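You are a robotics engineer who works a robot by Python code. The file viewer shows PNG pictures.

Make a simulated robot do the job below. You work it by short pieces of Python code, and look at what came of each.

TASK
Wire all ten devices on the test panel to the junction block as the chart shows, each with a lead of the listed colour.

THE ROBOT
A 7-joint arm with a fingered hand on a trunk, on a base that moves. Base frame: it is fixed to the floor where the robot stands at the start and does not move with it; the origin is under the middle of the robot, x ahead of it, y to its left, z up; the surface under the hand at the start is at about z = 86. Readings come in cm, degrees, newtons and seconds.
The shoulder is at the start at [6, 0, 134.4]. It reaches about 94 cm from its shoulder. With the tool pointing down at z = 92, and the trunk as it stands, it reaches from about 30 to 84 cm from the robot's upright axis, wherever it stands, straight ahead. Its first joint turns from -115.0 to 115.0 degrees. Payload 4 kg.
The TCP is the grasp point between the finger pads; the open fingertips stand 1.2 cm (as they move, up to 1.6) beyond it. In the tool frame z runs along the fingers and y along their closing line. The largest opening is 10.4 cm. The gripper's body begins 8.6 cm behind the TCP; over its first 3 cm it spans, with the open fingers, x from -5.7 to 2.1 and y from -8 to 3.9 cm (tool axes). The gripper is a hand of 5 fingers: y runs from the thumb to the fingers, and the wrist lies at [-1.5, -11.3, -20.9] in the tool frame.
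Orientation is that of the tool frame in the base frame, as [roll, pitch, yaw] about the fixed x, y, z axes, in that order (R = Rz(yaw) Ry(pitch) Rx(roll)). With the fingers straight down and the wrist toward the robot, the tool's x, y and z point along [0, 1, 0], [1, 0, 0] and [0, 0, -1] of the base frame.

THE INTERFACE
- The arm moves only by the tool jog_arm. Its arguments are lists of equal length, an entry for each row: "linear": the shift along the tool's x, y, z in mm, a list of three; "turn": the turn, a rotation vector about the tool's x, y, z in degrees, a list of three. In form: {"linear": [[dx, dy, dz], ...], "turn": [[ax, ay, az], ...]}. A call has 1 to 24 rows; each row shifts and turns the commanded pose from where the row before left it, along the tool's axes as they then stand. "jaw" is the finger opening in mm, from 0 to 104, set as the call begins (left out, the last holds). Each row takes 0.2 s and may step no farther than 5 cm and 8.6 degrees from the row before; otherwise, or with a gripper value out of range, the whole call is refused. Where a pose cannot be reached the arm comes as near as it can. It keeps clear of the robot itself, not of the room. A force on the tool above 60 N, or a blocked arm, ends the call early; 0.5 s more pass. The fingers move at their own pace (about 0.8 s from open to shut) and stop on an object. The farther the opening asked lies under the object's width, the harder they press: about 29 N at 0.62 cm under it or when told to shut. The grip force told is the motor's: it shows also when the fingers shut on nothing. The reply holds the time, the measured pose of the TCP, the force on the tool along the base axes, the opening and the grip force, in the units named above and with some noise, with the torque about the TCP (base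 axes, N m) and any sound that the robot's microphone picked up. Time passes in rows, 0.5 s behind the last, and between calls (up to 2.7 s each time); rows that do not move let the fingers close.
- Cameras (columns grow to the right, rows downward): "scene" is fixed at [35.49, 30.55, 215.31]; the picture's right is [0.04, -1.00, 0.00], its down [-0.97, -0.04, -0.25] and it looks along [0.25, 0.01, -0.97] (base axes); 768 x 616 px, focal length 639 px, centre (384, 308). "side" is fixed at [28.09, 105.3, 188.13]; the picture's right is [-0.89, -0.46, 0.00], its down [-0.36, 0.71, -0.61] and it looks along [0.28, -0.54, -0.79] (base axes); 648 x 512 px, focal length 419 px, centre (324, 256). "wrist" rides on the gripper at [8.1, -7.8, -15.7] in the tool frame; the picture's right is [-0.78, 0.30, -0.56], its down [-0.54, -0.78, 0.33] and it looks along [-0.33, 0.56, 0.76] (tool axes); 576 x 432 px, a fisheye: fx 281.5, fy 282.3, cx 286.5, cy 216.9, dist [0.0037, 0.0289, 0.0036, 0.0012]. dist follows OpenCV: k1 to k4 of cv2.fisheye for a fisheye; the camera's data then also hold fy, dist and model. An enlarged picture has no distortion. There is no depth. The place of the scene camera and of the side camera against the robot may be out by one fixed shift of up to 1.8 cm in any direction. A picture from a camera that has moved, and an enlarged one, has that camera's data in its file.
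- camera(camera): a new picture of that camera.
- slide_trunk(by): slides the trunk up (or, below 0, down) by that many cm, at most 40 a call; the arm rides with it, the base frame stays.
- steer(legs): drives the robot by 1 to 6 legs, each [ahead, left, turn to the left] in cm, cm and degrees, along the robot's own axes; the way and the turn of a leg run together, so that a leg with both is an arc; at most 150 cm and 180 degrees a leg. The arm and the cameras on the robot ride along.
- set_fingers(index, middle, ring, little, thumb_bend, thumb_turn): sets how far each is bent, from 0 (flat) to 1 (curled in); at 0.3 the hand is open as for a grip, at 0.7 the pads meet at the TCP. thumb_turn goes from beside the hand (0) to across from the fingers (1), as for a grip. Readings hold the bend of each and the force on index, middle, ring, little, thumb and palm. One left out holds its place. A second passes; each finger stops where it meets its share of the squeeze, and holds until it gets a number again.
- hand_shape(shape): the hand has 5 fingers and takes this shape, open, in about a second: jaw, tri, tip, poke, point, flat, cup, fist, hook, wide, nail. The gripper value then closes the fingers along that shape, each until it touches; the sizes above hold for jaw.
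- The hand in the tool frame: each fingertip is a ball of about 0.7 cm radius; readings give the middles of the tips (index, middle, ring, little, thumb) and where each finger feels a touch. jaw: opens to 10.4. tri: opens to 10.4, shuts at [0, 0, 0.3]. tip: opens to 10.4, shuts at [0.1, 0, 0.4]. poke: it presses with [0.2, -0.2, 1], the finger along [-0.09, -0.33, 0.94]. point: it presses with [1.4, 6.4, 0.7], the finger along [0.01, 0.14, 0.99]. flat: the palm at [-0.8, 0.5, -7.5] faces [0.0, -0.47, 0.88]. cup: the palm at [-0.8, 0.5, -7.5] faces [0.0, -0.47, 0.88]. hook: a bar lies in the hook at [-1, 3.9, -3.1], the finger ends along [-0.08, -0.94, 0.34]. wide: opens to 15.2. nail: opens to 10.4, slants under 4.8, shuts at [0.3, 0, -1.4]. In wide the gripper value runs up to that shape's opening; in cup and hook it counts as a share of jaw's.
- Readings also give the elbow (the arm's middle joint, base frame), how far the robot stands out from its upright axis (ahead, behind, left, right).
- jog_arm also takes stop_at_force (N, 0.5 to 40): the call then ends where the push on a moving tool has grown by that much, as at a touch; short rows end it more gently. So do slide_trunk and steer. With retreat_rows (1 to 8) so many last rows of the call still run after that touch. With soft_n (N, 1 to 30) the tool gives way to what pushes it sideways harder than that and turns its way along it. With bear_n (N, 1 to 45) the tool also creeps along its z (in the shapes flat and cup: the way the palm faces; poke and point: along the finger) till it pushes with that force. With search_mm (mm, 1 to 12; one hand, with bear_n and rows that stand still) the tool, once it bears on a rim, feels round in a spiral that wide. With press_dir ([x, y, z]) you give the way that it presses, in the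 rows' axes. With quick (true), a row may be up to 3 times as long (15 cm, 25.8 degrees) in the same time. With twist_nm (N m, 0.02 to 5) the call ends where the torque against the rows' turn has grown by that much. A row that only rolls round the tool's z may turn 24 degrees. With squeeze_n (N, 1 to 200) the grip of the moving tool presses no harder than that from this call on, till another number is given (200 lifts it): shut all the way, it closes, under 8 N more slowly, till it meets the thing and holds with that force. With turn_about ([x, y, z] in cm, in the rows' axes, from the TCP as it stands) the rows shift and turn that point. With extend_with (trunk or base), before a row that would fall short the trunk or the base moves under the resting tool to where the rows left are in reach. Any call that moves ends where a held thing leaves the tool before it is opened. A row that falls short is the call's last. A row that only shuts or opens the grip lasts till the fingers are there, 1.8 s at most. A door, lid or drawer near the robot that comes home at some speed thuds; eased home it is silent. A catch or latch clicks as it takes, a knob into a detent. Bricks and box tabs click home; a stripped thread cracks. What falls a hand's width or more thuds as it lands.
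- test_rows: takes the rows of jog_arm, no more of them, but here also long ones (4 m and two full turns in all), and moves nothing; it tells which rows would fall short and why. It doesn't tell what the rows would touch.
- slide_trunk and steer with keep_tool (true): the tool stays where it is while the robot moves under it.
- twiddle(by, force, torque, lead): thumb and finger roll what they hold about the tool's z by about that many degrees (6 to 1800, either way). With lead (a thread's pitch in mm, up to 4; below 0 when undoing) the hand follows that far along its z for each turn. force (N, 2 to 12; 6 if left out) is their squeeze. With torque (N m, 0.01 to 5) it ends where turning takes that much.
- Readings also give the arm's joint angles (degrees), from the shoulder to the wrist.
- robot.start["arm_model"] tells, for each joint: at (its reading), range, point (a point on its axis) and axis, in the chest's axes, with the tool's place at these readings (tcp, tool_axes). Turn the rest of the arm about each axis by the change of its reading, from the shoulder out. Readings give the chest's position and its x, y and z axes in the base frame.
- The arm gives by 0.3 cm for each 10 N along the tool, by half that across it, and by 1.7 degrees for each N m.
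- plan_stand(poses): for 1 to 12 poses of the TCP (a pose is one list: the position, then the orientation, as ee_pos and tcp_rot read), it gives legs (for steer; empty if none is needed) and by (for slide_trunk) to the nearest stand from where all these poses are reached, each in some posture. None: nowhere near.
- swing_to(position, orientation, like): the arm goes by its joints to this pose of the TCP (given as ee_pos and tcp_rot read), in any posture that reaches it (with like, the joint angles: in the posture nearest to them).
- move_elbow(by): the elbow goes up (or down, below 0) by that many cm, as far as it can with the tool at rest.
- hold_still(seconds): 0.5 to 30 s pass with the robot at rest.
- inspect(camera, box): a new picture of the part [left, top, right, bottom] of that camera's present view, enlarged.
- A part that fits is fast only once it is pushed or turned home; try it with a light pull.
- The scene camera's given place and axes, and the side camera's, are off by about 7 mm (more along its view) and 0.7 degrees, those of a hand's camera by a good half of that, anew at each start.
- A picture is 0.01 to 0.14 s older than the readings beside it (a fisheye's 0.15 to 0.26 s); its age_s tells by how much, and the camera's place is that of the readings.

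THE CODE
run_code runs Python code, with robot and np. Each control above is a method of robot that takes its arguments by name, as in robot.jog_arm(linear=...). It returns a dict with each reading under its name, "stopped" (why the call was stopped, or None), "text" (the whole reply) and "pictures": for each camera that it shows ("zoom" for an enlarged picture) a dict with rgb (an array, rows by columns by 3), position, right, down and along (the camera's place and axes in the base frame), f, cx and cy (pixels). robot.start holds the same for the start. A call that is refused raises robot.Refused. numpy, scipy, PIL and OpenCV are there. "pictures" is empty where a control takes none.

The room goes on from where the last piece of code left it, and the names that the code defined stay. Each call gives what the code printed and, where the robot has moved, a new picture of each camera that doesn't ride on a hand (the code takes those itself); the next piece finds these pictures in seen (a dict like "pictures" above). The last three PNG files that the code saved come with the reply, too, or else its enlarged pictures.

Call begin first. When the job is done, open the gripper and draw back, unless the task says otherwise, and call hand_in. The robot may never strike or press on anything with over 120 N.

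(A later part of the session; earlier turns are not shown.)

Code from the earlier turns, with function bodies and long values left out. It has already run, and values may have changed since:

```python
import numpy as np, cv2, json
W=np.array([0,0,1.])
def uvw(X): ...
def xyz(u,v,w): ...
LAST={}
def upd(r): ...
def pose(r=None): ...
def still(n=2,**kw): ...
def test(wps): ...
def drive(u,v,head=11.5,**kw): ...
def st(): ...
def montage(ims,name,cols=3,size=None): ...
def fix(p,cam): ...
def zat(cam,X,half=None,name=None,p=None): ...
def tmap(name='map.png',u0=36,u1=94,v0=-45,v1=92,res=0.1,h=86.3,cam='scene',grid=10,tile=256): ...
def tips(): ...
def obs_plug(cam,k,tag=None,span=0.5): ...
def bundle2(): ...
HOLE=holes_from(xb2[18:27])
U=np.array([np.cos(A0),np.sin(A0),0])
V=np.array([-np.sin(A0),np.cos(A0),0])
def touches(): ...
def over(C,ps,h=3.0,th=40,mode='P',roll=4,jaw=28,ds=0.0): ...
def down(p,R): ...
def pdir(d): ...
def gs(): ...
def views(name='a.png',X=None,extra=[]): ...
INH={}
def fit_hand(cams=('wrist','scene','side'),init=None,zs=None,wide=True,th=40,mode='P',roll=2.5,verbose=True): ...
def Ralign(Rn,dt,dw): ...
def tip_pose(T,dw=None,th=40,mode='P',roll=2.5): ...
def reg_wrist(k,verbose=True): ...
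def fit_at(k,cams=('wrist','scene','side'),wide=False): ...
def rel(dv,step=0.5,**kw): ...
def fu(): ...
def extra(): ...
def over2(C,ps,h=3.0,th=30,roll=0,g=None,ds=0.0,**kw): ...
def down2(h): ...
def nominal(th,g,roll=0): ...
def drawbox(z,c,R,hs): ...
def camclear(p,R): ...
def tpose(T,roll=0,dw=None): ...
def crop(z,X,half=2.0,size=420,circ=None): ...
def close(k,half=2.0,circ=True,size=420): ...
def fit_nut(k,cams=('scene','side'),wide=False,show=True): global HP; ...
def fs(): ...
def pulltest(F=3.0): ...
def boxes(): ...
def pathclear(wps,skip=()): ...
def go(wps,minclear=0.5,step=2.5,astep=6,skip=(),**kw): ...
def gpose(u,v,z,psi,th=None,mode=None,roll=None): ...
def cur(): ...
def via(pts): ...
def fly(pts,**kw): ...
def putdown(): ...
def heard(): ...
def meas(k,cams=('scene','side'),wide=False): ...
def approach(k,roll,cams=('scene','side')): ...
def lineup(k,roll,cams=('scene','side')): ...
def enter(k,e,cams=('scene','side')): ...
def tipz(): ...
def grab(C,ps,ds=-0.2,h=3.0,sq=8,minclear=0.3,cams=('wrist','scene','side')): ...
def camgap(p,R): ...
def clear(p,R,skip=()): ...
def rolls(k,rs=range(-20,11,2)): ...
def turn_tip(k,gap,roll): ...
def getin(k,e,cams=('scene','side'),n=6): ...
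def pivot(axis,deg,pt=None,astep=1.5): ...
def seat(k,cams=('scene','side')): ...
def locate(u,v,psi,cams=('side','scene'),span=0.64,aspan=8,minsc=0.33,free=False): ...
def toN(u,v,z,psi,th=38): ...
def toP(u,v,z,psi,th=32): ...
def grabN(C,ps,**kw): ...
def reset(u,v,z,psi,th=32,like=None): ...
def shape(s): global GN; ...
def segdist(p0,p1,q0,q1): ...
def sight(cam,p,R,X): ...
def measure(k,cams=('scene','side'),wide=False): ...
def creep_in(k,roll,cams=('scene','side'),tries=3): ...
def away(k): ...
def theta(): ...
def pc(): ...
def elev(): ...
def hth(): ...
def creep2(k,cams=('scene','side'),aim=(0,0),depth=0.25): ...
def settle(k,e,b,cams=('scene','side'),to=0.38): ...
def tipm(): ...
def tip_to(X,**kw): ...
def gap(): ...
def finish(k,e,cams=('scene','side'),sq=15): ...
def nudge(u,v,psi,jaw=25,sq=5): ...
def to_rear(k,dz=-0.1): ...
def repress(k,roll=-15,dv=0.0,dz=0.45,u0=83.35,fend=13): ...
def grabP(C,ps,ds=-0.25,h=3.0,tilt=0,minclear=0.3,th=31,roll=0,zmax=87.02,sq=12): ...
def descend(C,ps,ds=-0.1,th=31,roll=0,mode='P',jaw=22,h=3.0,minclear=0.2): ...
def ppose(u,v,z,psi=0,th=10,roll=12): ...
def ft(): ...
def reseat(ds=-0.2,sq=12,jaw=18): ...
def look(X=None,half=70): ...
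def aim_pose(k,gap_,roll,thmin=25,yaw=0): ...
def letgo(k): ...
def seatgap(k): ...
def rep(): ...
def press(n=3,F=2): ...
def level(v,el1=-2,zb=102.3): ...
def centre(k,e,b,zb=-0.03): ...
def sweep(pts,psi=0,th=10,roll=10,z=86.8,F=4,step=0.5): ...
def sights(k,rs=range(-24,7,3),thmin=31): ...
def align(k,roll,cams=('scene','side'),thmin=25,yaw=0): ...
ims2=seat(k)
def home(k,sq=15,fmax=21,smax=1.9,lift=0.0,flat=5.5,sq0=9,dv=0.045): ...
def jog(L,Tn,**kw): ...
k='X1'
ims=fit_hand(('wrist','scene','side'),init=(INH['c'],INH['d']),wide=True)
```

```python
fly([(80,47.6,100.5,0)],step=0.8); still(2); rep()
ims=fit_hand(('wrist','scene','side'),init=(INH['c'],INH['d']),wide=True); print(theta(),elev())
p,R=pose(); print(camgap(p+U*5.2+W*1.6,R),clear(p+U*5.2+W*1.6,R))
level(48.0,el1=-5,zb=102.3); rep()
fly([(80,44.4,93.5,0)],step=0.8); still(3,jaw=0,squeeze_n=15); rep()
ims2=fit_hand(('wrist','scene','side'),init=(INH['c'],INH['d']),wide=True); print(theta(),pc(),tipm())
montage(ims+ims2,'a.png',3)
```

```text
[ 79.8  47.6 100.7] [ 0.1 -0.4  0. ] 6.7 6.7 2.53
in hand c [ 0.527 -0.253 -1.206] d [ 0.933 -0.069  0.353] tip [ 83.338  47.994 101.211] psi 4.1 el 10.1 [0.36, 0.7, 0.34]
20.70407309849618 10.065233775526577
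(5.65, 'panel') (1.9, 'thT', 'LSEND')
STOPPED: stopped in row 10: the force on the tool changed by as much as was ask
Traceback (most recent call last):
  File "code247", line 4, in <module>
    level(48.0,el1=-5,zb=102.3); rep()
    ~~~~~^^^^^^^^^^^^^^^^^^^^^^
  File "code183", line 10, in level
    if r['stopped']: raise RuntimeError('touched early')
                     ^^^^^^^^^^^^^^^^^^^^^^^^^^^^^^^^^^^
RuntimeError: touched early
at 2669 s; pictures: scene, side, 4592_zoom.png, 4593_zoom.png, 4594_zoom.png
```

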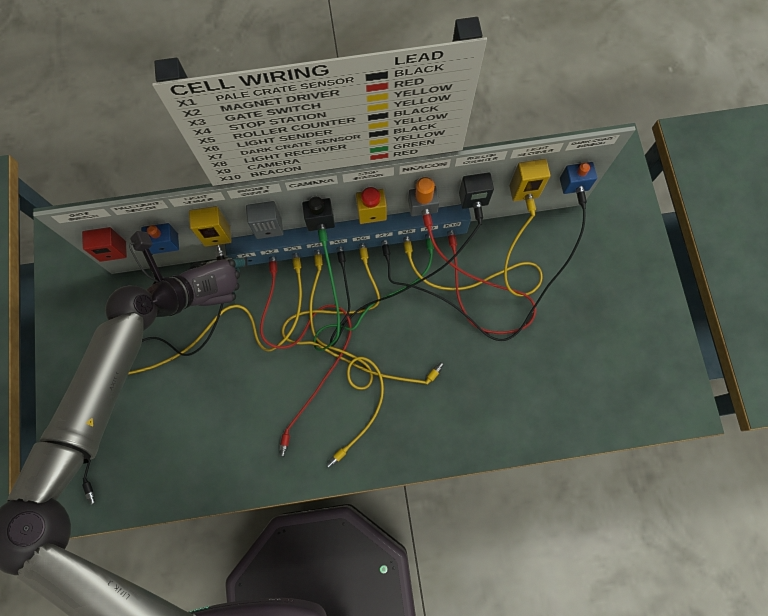

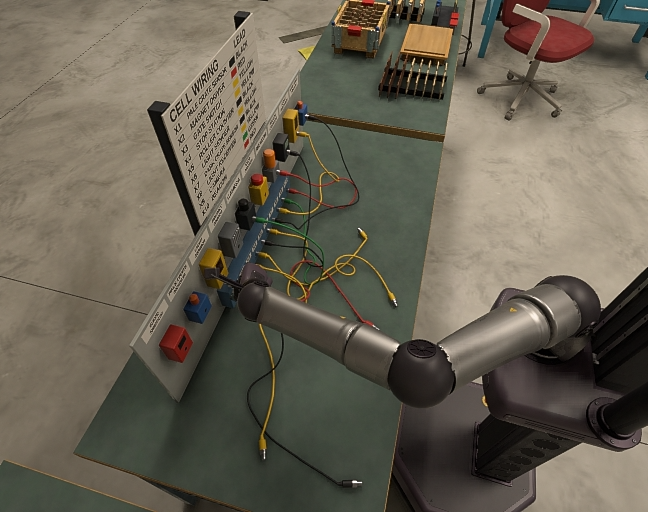

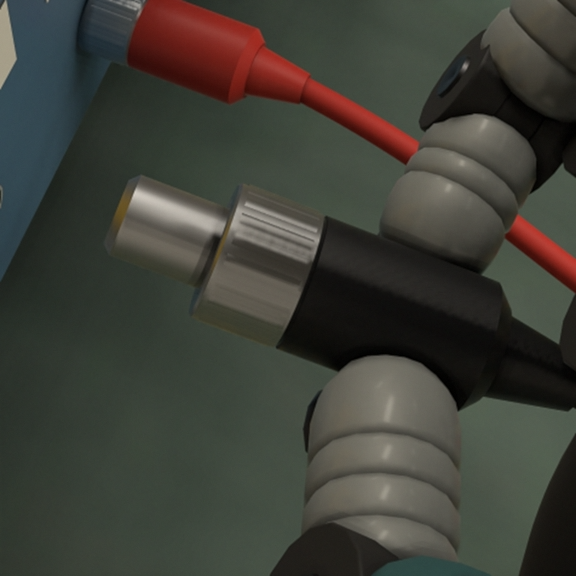

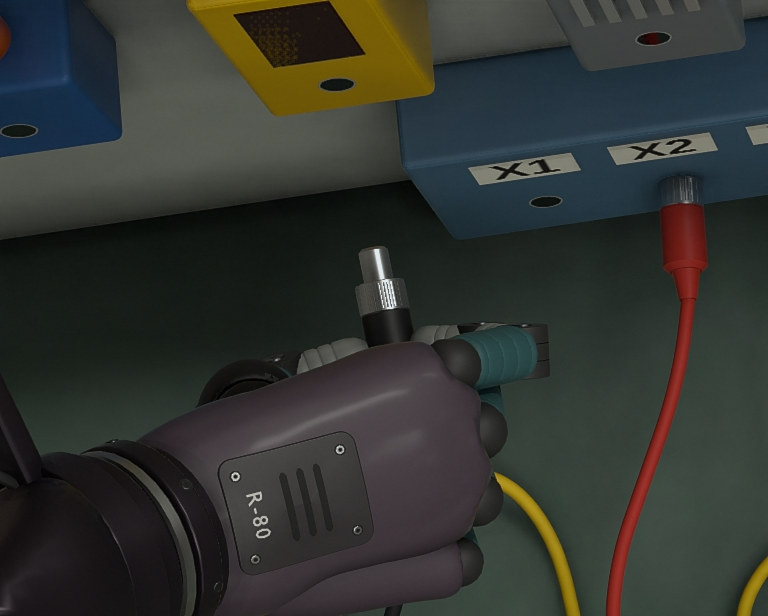

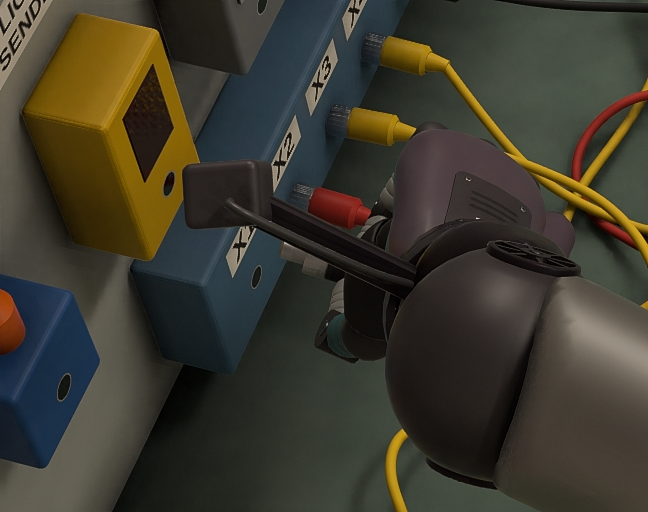

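```python
still(3); fs(); print(pc(),gap())
ims=fit_hand(('wrist','scene','side'),init=(INH['c'],INH['d']),wide=True); print(theta(),elev())
X=xyz(87.5,48,102)
montage([cv2.resize(zat('wrist',X,half=70)['rgb'],(600,450)),crop(zat('side',X),X,4,450),crop(zat('scene',X),X,4,450)],'a.png',3)
```

```text
F [-1.746  0.149 -0.9  ] ff 12.1 11.8 0.1 shear 0.08 -0.02 tcp [85.029 47.725 99.68 ] []
[ 84.855  47.98  100.984] 2.4414749640330125
in hand c [ 0.489 -0.106 -1.073] d [ 0.971 -0.135  0.199] tip [ 87.86   48.258 101.908] psi 8.2 el 19.4 [0.38, 0.32, 0.38]
11.57683474988297 19.423669799731158
at 2670 s; pictures: scene, side, a.png
```

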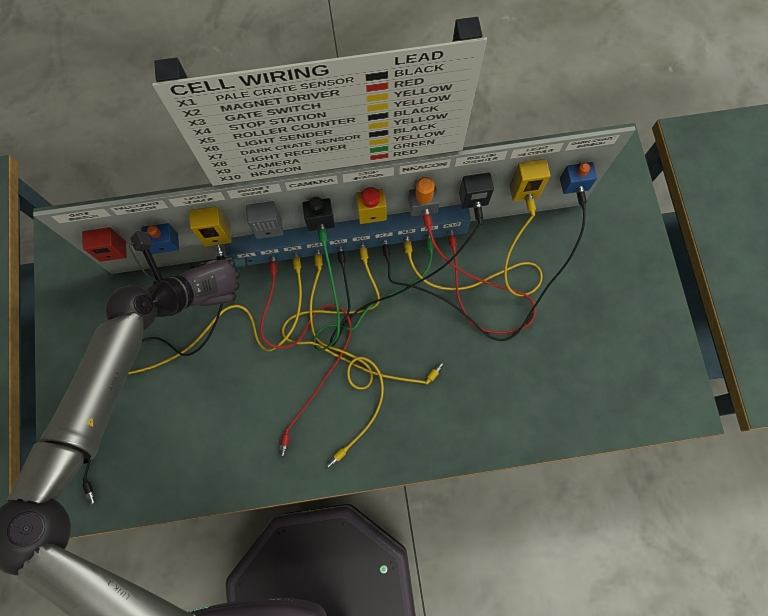

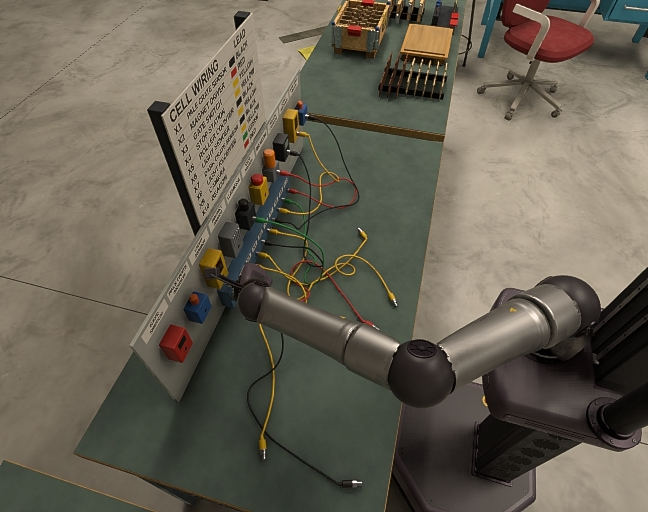

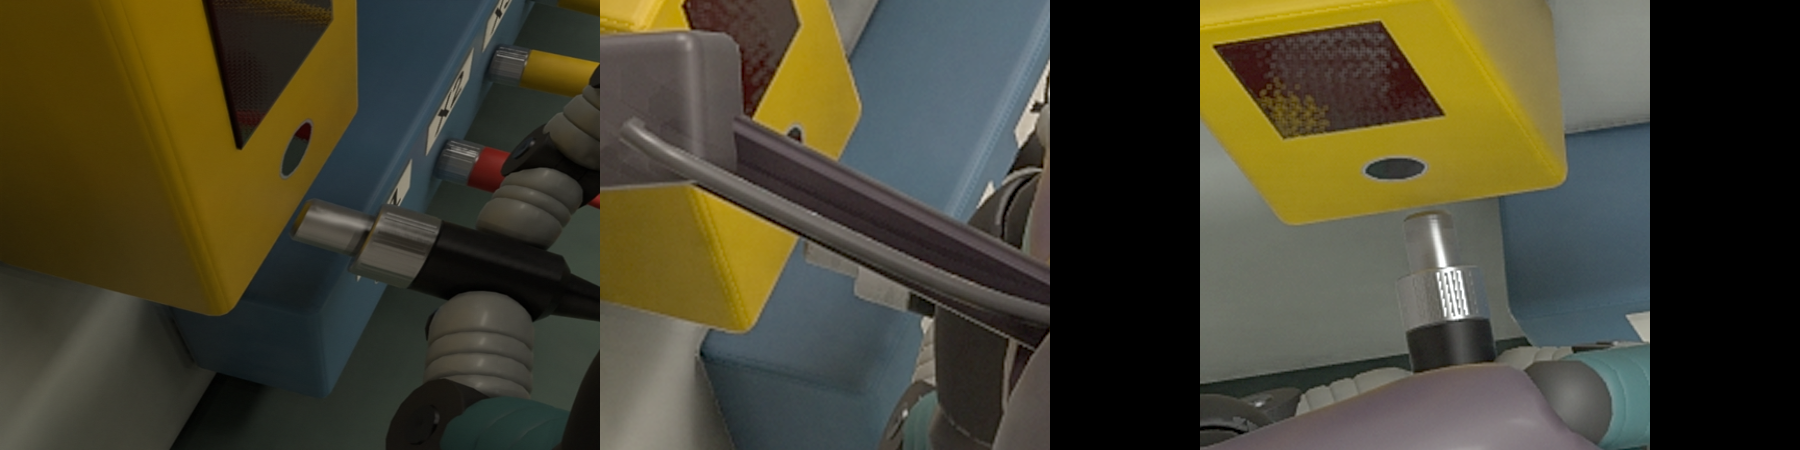

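```python
rel(-U*0.6,step=0.2); rel(-W*0.9,step=0.3); still(3,jaw=0,squeeze_n=9); rep()
ims=fit_hand(('wrist','scene','side'),init=(INH['c'],INH['d']),wide=True); print(theta(),elev())
def level(v,el1=-2,zb=102.3,under=0.7):
    el=elev()+3
    P=lambda e: np.array([88.3-(3.18*np.cos(np.radians(e))-.45*np.sin(np.radians(e))),v,zb-(3.18*np.sin(np.radians(e))+.45*np.cos(np.radians(e)))])
    def to(X,**kw):
        d=X-pc(); p,R=pose(); D=U*d[0]+V*d[1]+W*d[2]; c=clear(p+D,R)
        if c[0]<0.4: raise RuntimeError(f'close {c}')
        return rel(D,**kw)
    a=P(el)-[0,0,under]; b=a.copy(); b[0]=min(pc()[0],83.5)
    to(b,step=0.8,stop_at_force=3); r=to(a,step=0.5,stop_at_force=3)
    if r['stopped']: raise RuntimeError('touched early')
    for e in np.linspace(el,el1,3):
        r=to(P(e),step=0.2,stop_at_force=3)
        if r['stopped']: break
    still(2); print('levelled at',pc(),fu().round(1),LAST['finger forces'])
    INH['d']=pose()[1].T@(U*np.cos(np.radians(el1))+W*np.sin(np.radians(el1)))
    still(3,jaw=0,squeeze_n=15); rel(-U*2.5,step=0.4); still(2)
level(48.0,el1=-5,zb=102.3); rep()
fly([(80,44.4,93.5,0)],step=0.8); still(3,jaw=0,squeeze_n=15); rep()
ims2=fit_hand(('wrist','scene','side'),init=(INH['c'],INH['d']),wide=True); print(theta(),pc(),tipm())
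montage(ims+ims2,'a.png',3)
```

```text
[ 83.9  47.8 100.1] [-0.1  0.5 -0.2] 4.8 4.8 2.54
in hand c [ 0.475 -0.232 -1.177] d [ 0.951 -0.045  0.305] tip [ 87.373  48.139 100.751] psi 2.6 el 13.4 [0.52, 0.35, 0.3]
17.765329153267597 13.416800192173643
levelled at [ 85.18   47.929 102.123] [-0.5  0.9 -1.6] [4.0, 0.0, 0.1, 0.0, 4.4, 0.1]
[ 82.4  47.8 102.2] [ 0.2  0.5 -0.2] 7.2 7.5 2.35
[79.9 44.3 93.4] [-0.2 -0.  -0.5] 7.2 7.5 2.35
in hand c [ 0.439 -0.253 -1.239] d [ 0.709 -0.069  0.702] tip [83.219 44.726 92.6  ] psi 3.7 el -13.6 [0.37, 0.59, 0.35]
44.70387169217619 [80.134 44.524 93.347] [79.923 44.387 93.455]
at 2686 s; pictures: scene, side, a.png
```

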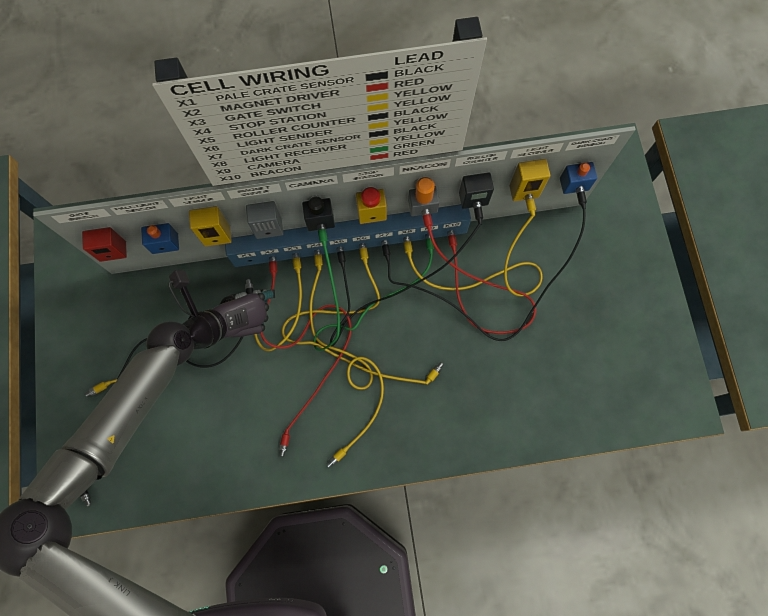

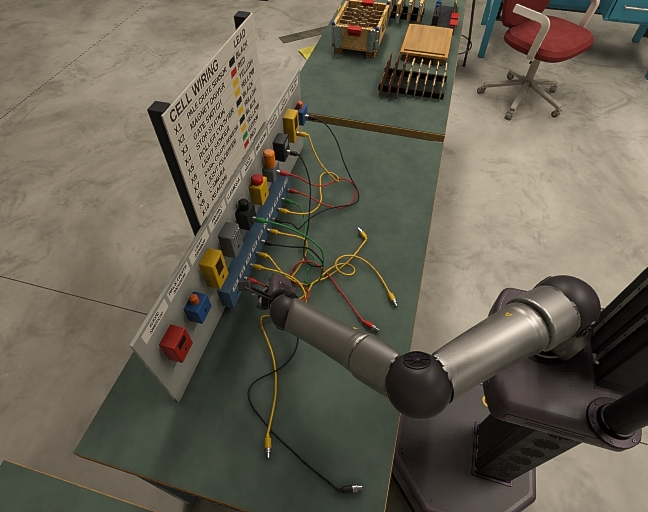

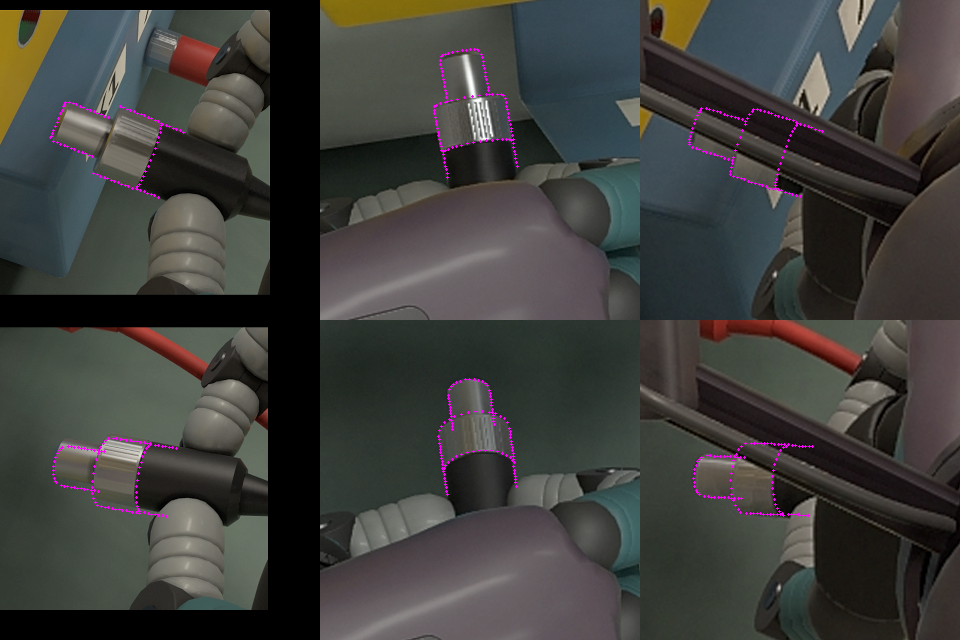

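```python
for r_ in (-18,-15,-12,-9):
    P_=aim_pose(k,0.2,r_,31)[0]; P2=(P_[0]+U*1.7,P_[1]); print(r_,clear(*P2),camgap(*P2),round(sight('side',*P_,HOLE[k]-U*1.2),1),round(sight('scene',*P_,HOLE[k]-U*1.2),1),test([P_])[:220].replace('\n',' '))
```

```text
-18 (0.9, 'thD', 'block') (4.25, 'PALE') 3.1 4.9 every row is in reach fingertips at the last pose, as now bent (base frame): [[73.6, 59.2, 92.0], [69.4, 60.5, 93.6], [67.8, 60.3, 93.0], [66.5, 60.1, 92.5], [73.1, 61.6, 91.2]]
-15 (0.9, 'inD', 'plugX2') (4.25, 'PALE') 2.2 4.8 every row is in reach fingertips at the last pose, as now bent (base frame): [[73.7, 59.2, 91.9], [69.4, 60.4, 93.7], [67.8, 60.2, 93.0], [66.5, 60.0, 92.6], [73.1, 61.6, 91.2]]
-12 (0.7, 'inD', 'plugX2') (4.32, 'PALE') 1.3 4.7 every row is in reach fingertips at the last pose, as now bent (base frame): [[73.7, 59.2, 91.9], [69.4, 60.3, 93.7], [67.8, 60.2, 93.1], [66.5, 60.0, 92.6], [73.1, 61.6, 91.3]]
-9 (0.6, 'inD', 'plugX2') (4.43, 'PALE') 0.3 4.6 every row is in reach fingertips at the last pose, as now bent (base frame): [[73.7, 59.2, 91.8], [69.4, 60.2, 93.8], [67.8, 60.1, 93.1], [66.6, 59.9, 92.7], [73.1, 61.6, 91.4]]
at 2686 s; pictures: scene, side
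```

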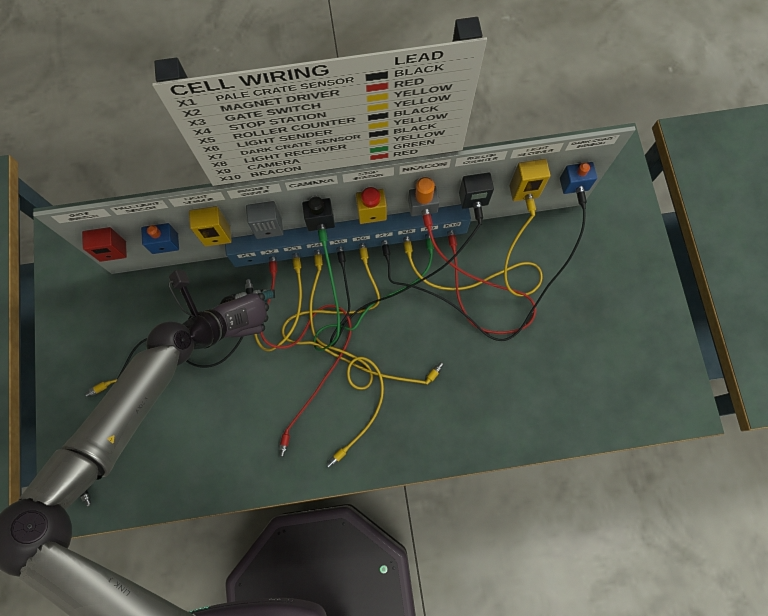

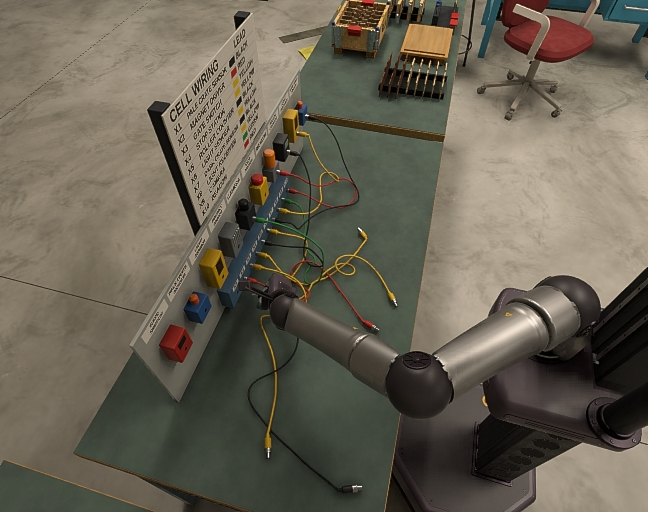

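```python
ims=align(k,-17,thmin=33,yaw=0); rep(); st(); fs(); print(LAST['finger forces'])
montage(ims+close(k,size=320),'a.png',3)
```

```text
final (1.0, 'inD', 'plugX2')
  tip-hole [-2.49  0.09  0.12] dir 1.6 5.2 [0.65, 0.58]
  theta 39.3 gap 2.35 [-0.1  0.1  0.1]
  tip-hole [-1.38  0.03  0.01] dir -0.0 2.6 [0.68, 0.67]
  theta 36.8 hand 41.0
[83.1 44.1 91.7] [ 0.3  0.2 -0.2] 6.5 7.1 2.43
tcp [83.791 43.641 90.5  ] rot [158.1, -38.3, 22.1] q [-48.9, 102.5, -75.2, 67.2, 22.1, 35.1, 130.9] F [0.0, 0.0, 0.1] w 0.85 base (array([ 9.786, 46.624]), 10.9) elb [ 39.056  72.074 112.55 ]
F [ 0.304  0.233 -0.17 ] ff 6.5 7.1 0.1 shear 0.20 0.75 tcp [83.791 43.641 90.5  ] []
[6.5, 0.1, 0.0, 0.1, 7.1, 0.0]
at 2694 s; pictures: scene, side, a.png
```

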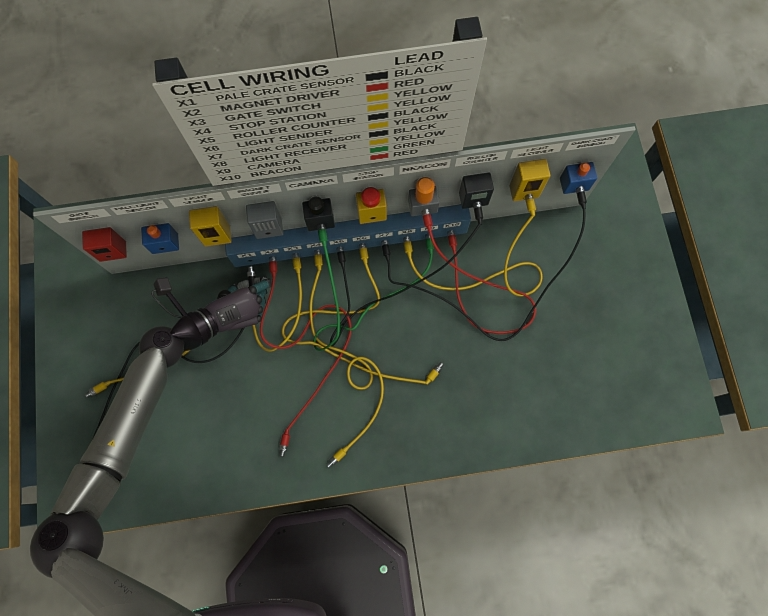

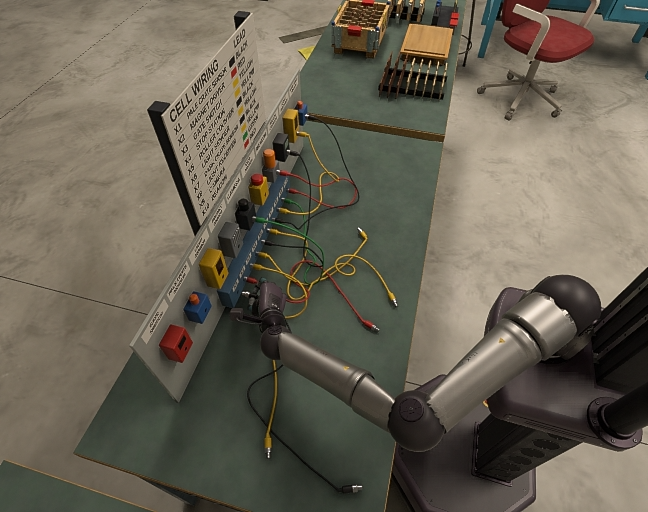

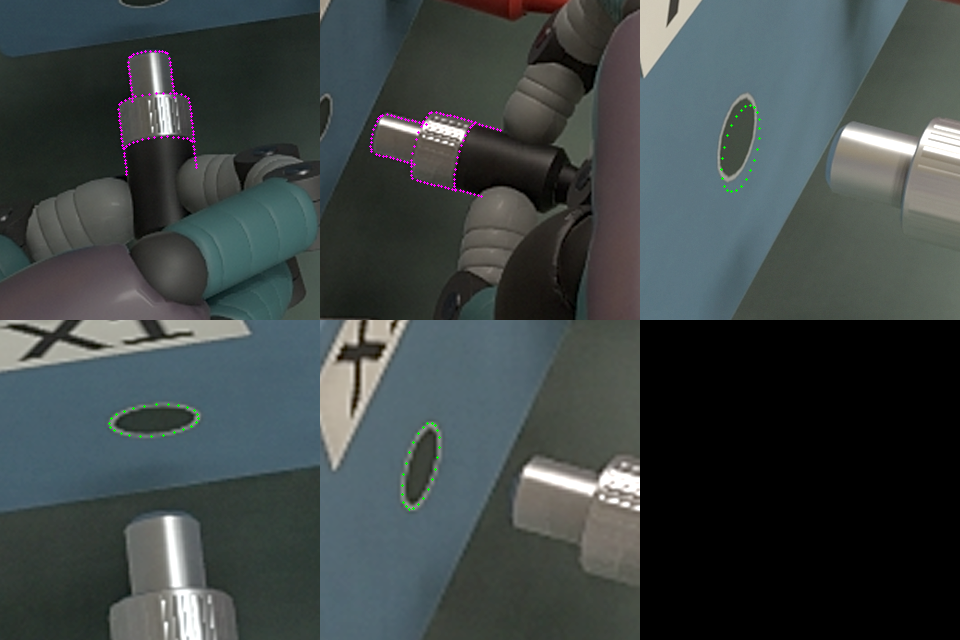

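```python
e,b,f,ims=creep2(k,aim=(0,-0.08)); rep(); montage(ims+close(k,size=320),'b.png',3)
if e[0]>0.11 and f[0]>-3.2:
    e,b,ims=centre(k,e,b); sn=finish(k,e)
```

```text
tip-hole [-1.38  0.03  0.02] dir 0.1 2.7 [0.68, 0.67]
  tip-hole [-0.96 -0.06 -0.08] dir 0.0 1.5 [0.66, 0.62]
  tip-hole [-0.53  0.05 -0.05] dir 0.1 1.8 [0.65, 0.59]
  tip-hole [-0.34  0.03 -0.03] dir 0.4 1.9 [0.63, 0.58]
  tip-hole [-0.11  0.   -0.09] dir -0.2 3.7 [0.61, 0.57]
 F [-1.9  0.  -0.4] tip-hole [ 0.149 -0.019 -0.098] body [-0.007 -0.224] dir -0.2 2.3 2.3 [0.63, 0.66]
[84.6 44.  91.6] [-1.9  0.  -0.4] 6.9 7.4 2.43
F [-2.236  0.445 -0.29 ] ff 5.0 5.8 0.0 shear 0.03 0.65 tcp [85.187 43.627 90.54 ] []
tip-hole [ 0.196  0.003 -0.053] body [-0.019 -0.169] dir 0.4 2.1 2.1 [0.65, 0.65]
 F [-4.8 -0.  -0.4] tip-hole [ 0.324  0.013 -0.032] body [-0.085 -0.189] dir 1.8 2.8 2.8 [0.63, 0.62]
  no room left
  push -4.0/0.6/-0.1(2.38) -7.0/1.0/-0.9(2.52) -7.4/1.1/0.5(2.49) -5.7/0.3/0.8(2.49) -8.7/0.3/0.8(2.49) -8.1/-1.0/2.1(2.60) -9.1/-2.1/1.8(2.60) -8.9/-1.2/1.8(2.60) -9.4/-3.0/3.0(2.60) -9.6/-2.1/2.8(2.60) -11.0/-1.7/2.7(2.60)
F [-11.047  -1.694   2.7  ] ff 16.7 15.0 0.0 shear 0.69 1.09 tcp [86.974 43.622 90.76 ] []
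snap False
  seat X1 gap 0.54 score 0.16
at 2727 s; pictures: scene, side, b.png, a.png
```

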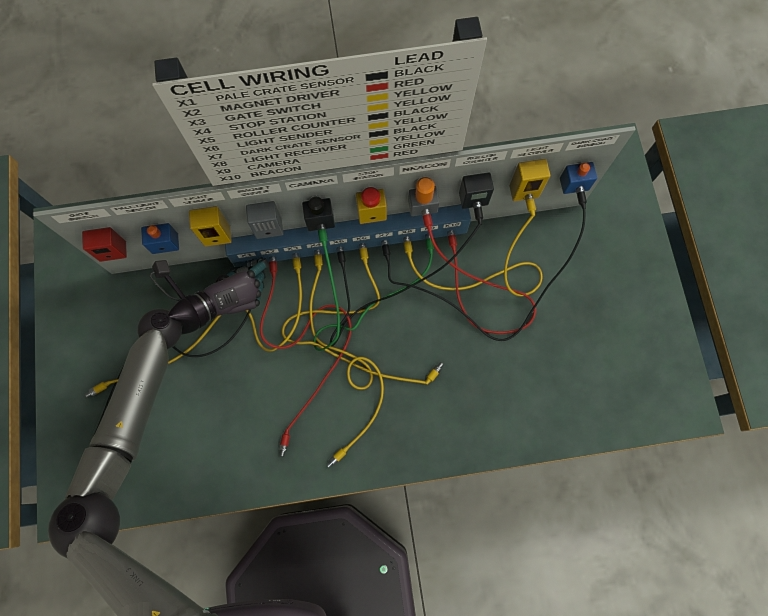

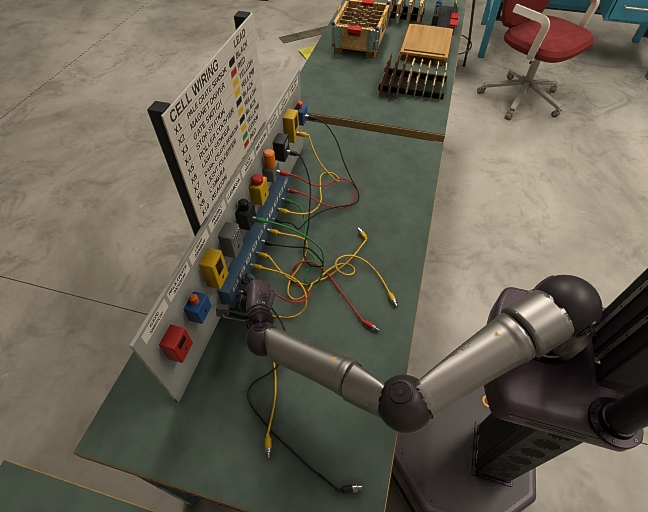

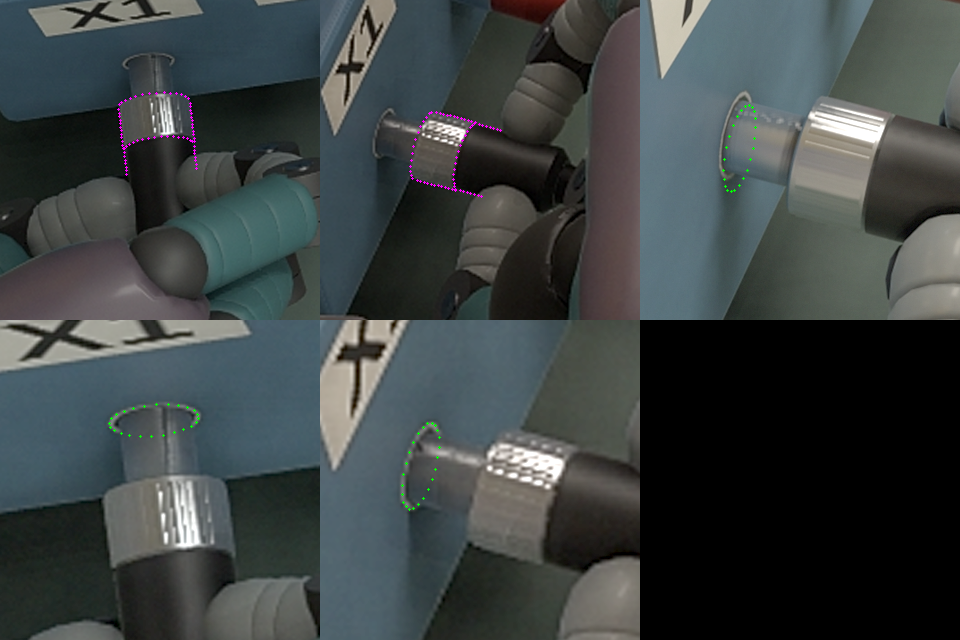

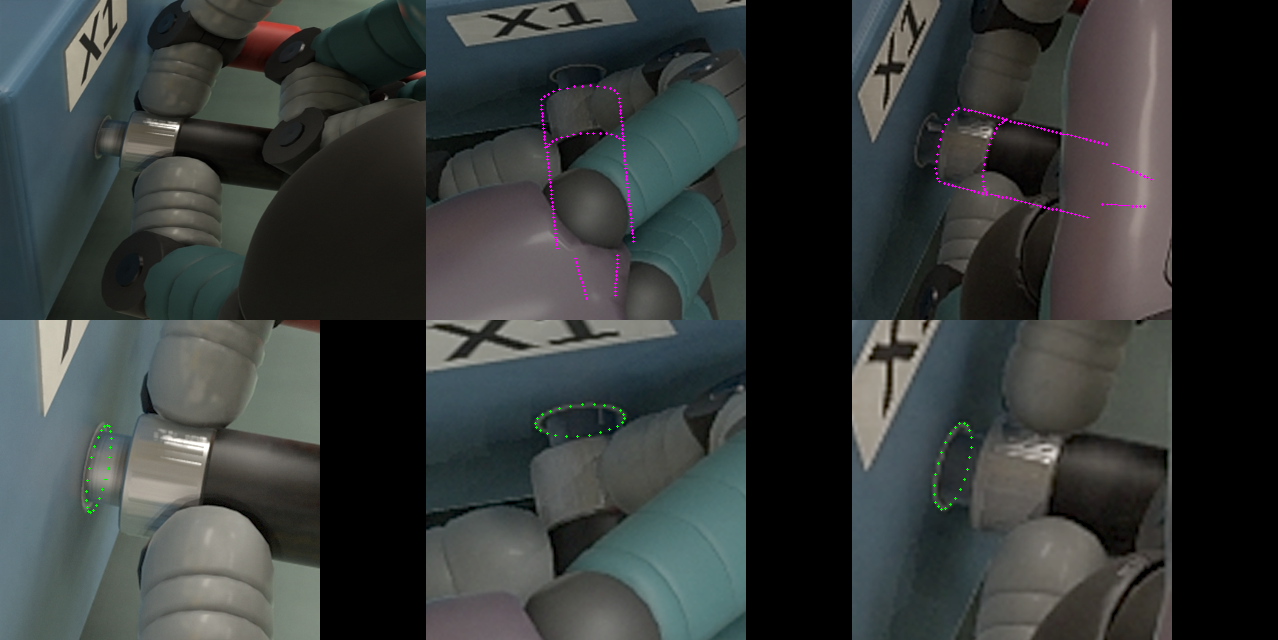

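```python
ims=to_rear(k); print(LAST['finger forces'],hth())
montage(ims+close(k,size=320),'a.png',3)
```

```text
F [-0.94   1.227  2.08 ] ff 0.0 0.0 4.2 shear -0.16 0.96 tcp [86.769 43.818 90.92 ] []
[[83.26 42.56 91.92]
 [83.4  45.88 90.98]]
F [0.475 0.269 0.04 ] ff 0.1 0.0 0.0 shear -0.14 0.94 tcp [84.016 43.789 90.19 ] []
  seat X1 gap 0.76 score 0.21
[0.1, 0.0, 0.0, 0.1, 0.0, 0.0] 41.04064926926375
at 2736 s; pictures: scene, side, a.png
```

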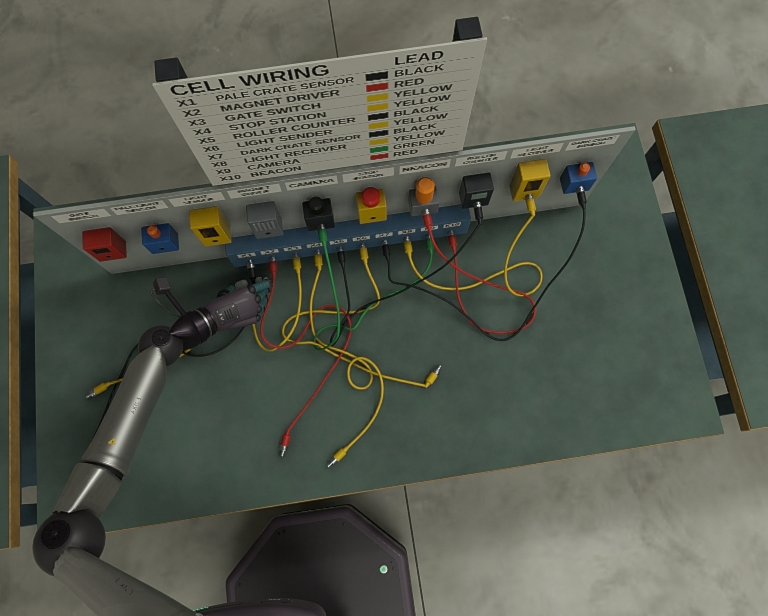

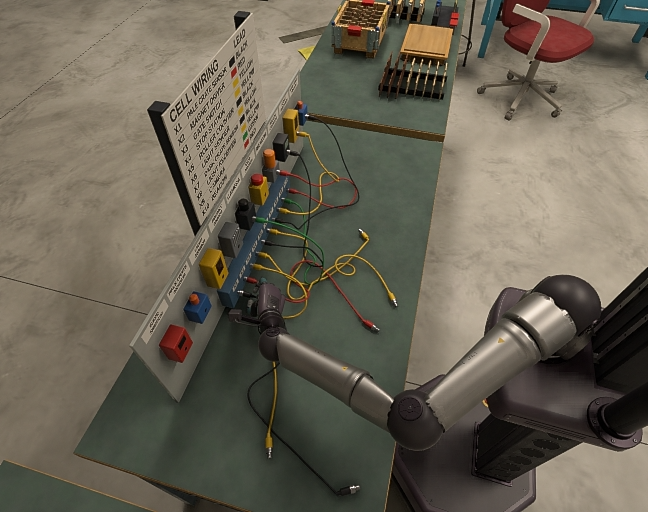

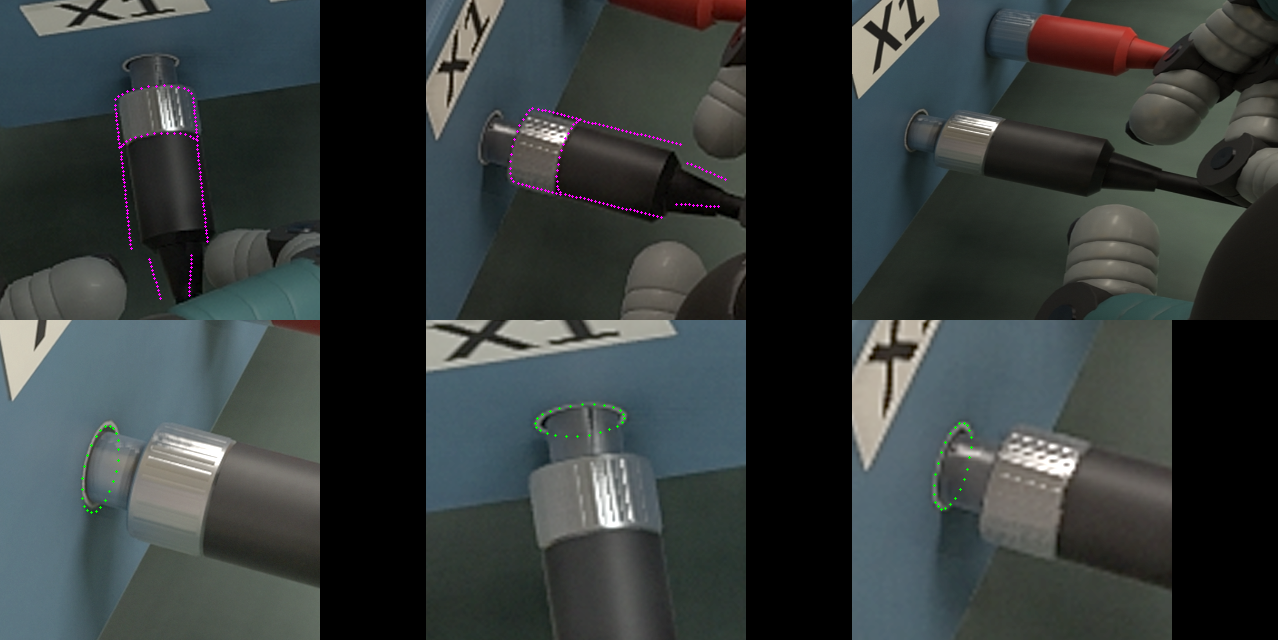

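```python
h=uvw(HOLE[k]); print(h)
tip_to([83.05,h[1]-0.12,h[2]-0.4],step=0.1); still(6,jaw=0,squeeze_n=7); fs(); print(tips()[[0,4]].round(2),gap())
rel(U*0.2+W*0.15,step=0.05); still(3); fs(); print(tipm())
sn=home(k,sq=11,sq0=8,smax=1.6,fmax=21,lift=0.15); print('snap',sn,tipm())
ims2=seat(k)
w=zat('wrist',HOLE[k]-U*2,half=60)['rgb']
montage([cv2.resize(w,(426,320))]+ims2+close(k,size=320),'a.png',3)
```

```text
[87.765 44.178 91.468]
F [-2.271 -0.457  0.14 ] ff 5.5 0.0 0.1 shear 0.08 0.42 tcp [83.685 43.674 89.92 ] []
[[83.25 43.63 91.37]
 [83.17 45.02 90.96]] 1.4607532303575441
F [-7.921 -1.007 -0.71 ] ff 7.7 0.1 0.0 shear 0.07 0.42 tcp [83.655 43.578 89.96 ] []
[83.183 44.231 91.205]
  [sound] heard: snap
   ['heard: snap'] at 1.05
  push -7.6/-0.6/-0.3(1.41) -8.6/-0.7/-0.2(1.43) -12.7/-0.5/-0.1(1.43) -15.4/-0.4/-0.1(1.43) -15.6/-1.2/0.1(1.28) -17.7/-0.4/0.1(1.28) -15.6/-0.8/-0.2(1.15)
F [-15.623  -0.762  -0.2  ] ff 10.5 2.9 0.0 shear 0.12 0.28 tcp [84.47  43.715 89.93 ] []
snap True [83.711 44.329 91.293]
  seat X1 gap 0.06 score 0.20
at 2753 s; pictures: scene, side, a.png
```

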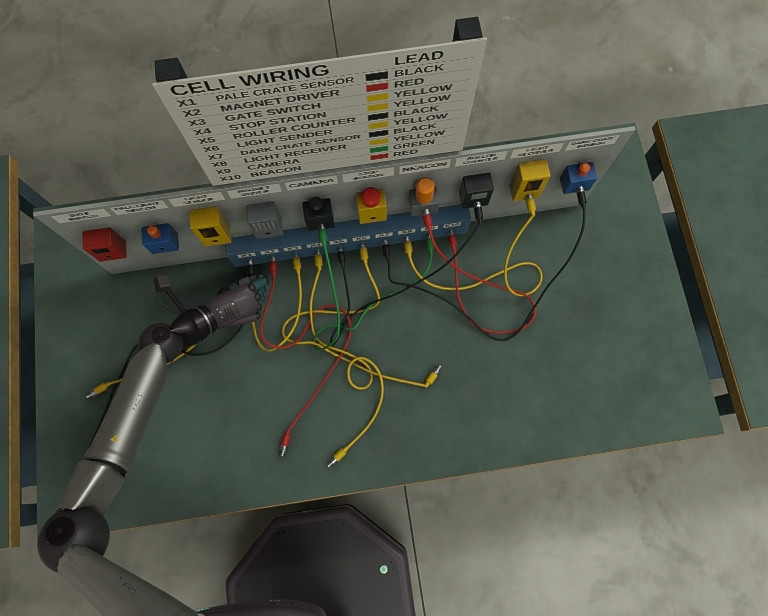

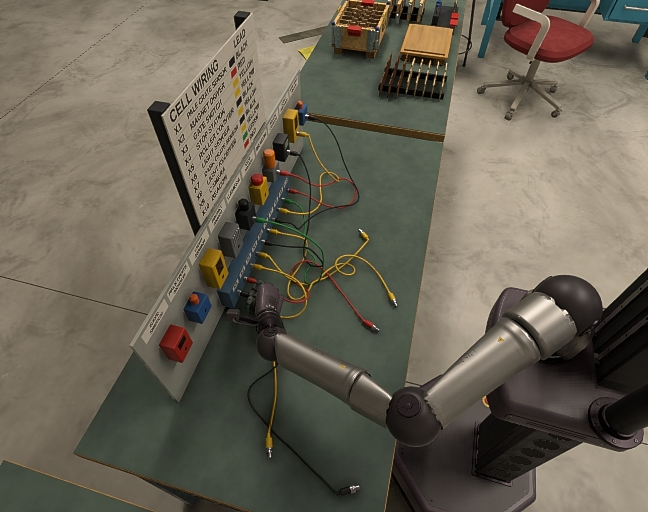

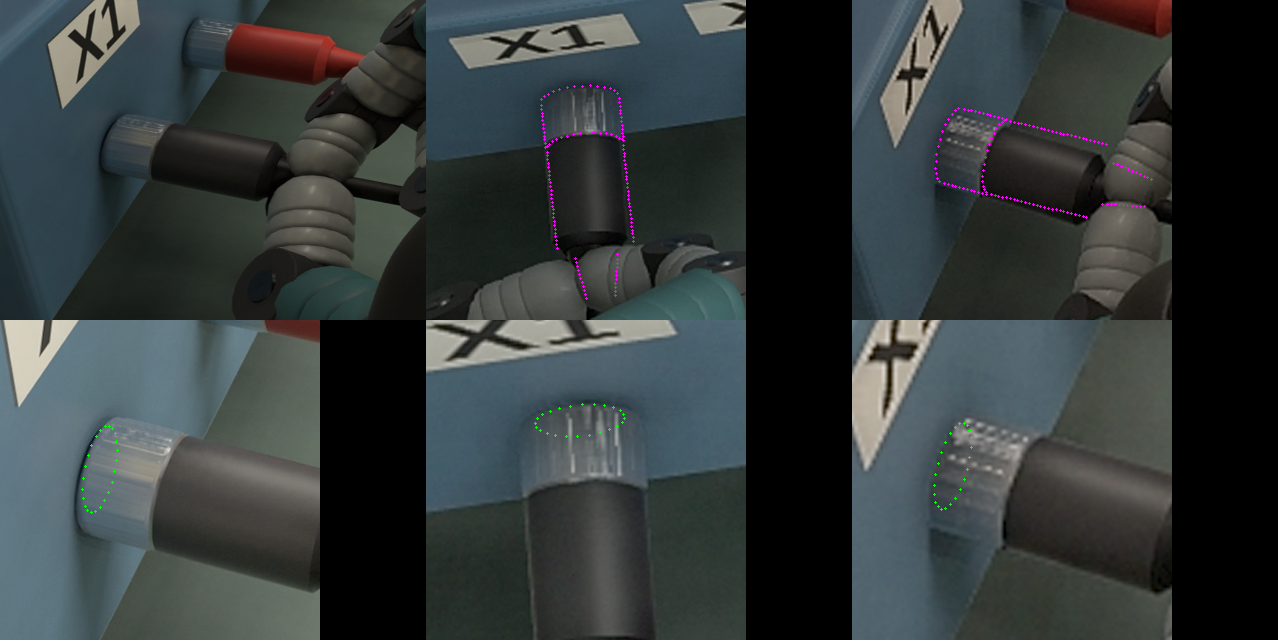

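```python
rel(-U*0.5-V*0.1,step=0.12); still(2); fs(); away(k); g_,ims=seatgap(k); seatgap('X2')
toP(74,48,102,10,th=31); upd(robot.move_elbow(by=14)); st()
fly([(62,60,108,70),(56,72,110,100)],step=2.5); st()
m=tmap('a.png',40,92,0,70,0.045)
```

```text
F [-3.71  -0.106  0.75 ] ff 0.8 1.1 0.0 shear 0.07 0.33 tcp [84.335 43.753 90.11 ] []
  seat X1 gap 0.06 score 0.32
  seat X2 gap 0.02 score 0.28
tcp [ 74.645  48.088 100.79 ] rot [-180.0, -31.1, 21.7] q [-24.5, 44.2, -13.7, 98.5, -69.9, 32.5, 165.9] F [-0.7, -0.4, 0.5] w 2.64 base (array([ 9.786, 46.624]), 10.9) elb [ 38.546  56.225 145.14 ]
tcp [ 55.748  72.573 108.69 ] rot [180.0, -31.0, 111.8] q [-80.3, 41.5, -71.8, 123.3, -69.1, -50.9, 119.2] F [-0.2, -0.3, -0.5] w 2.64 base (array([ 9.786, 46.624]), 10.9) elb [ 20.416  69.232 146.59 ]
at 2767 s; pictures: scene, side, a.png
```

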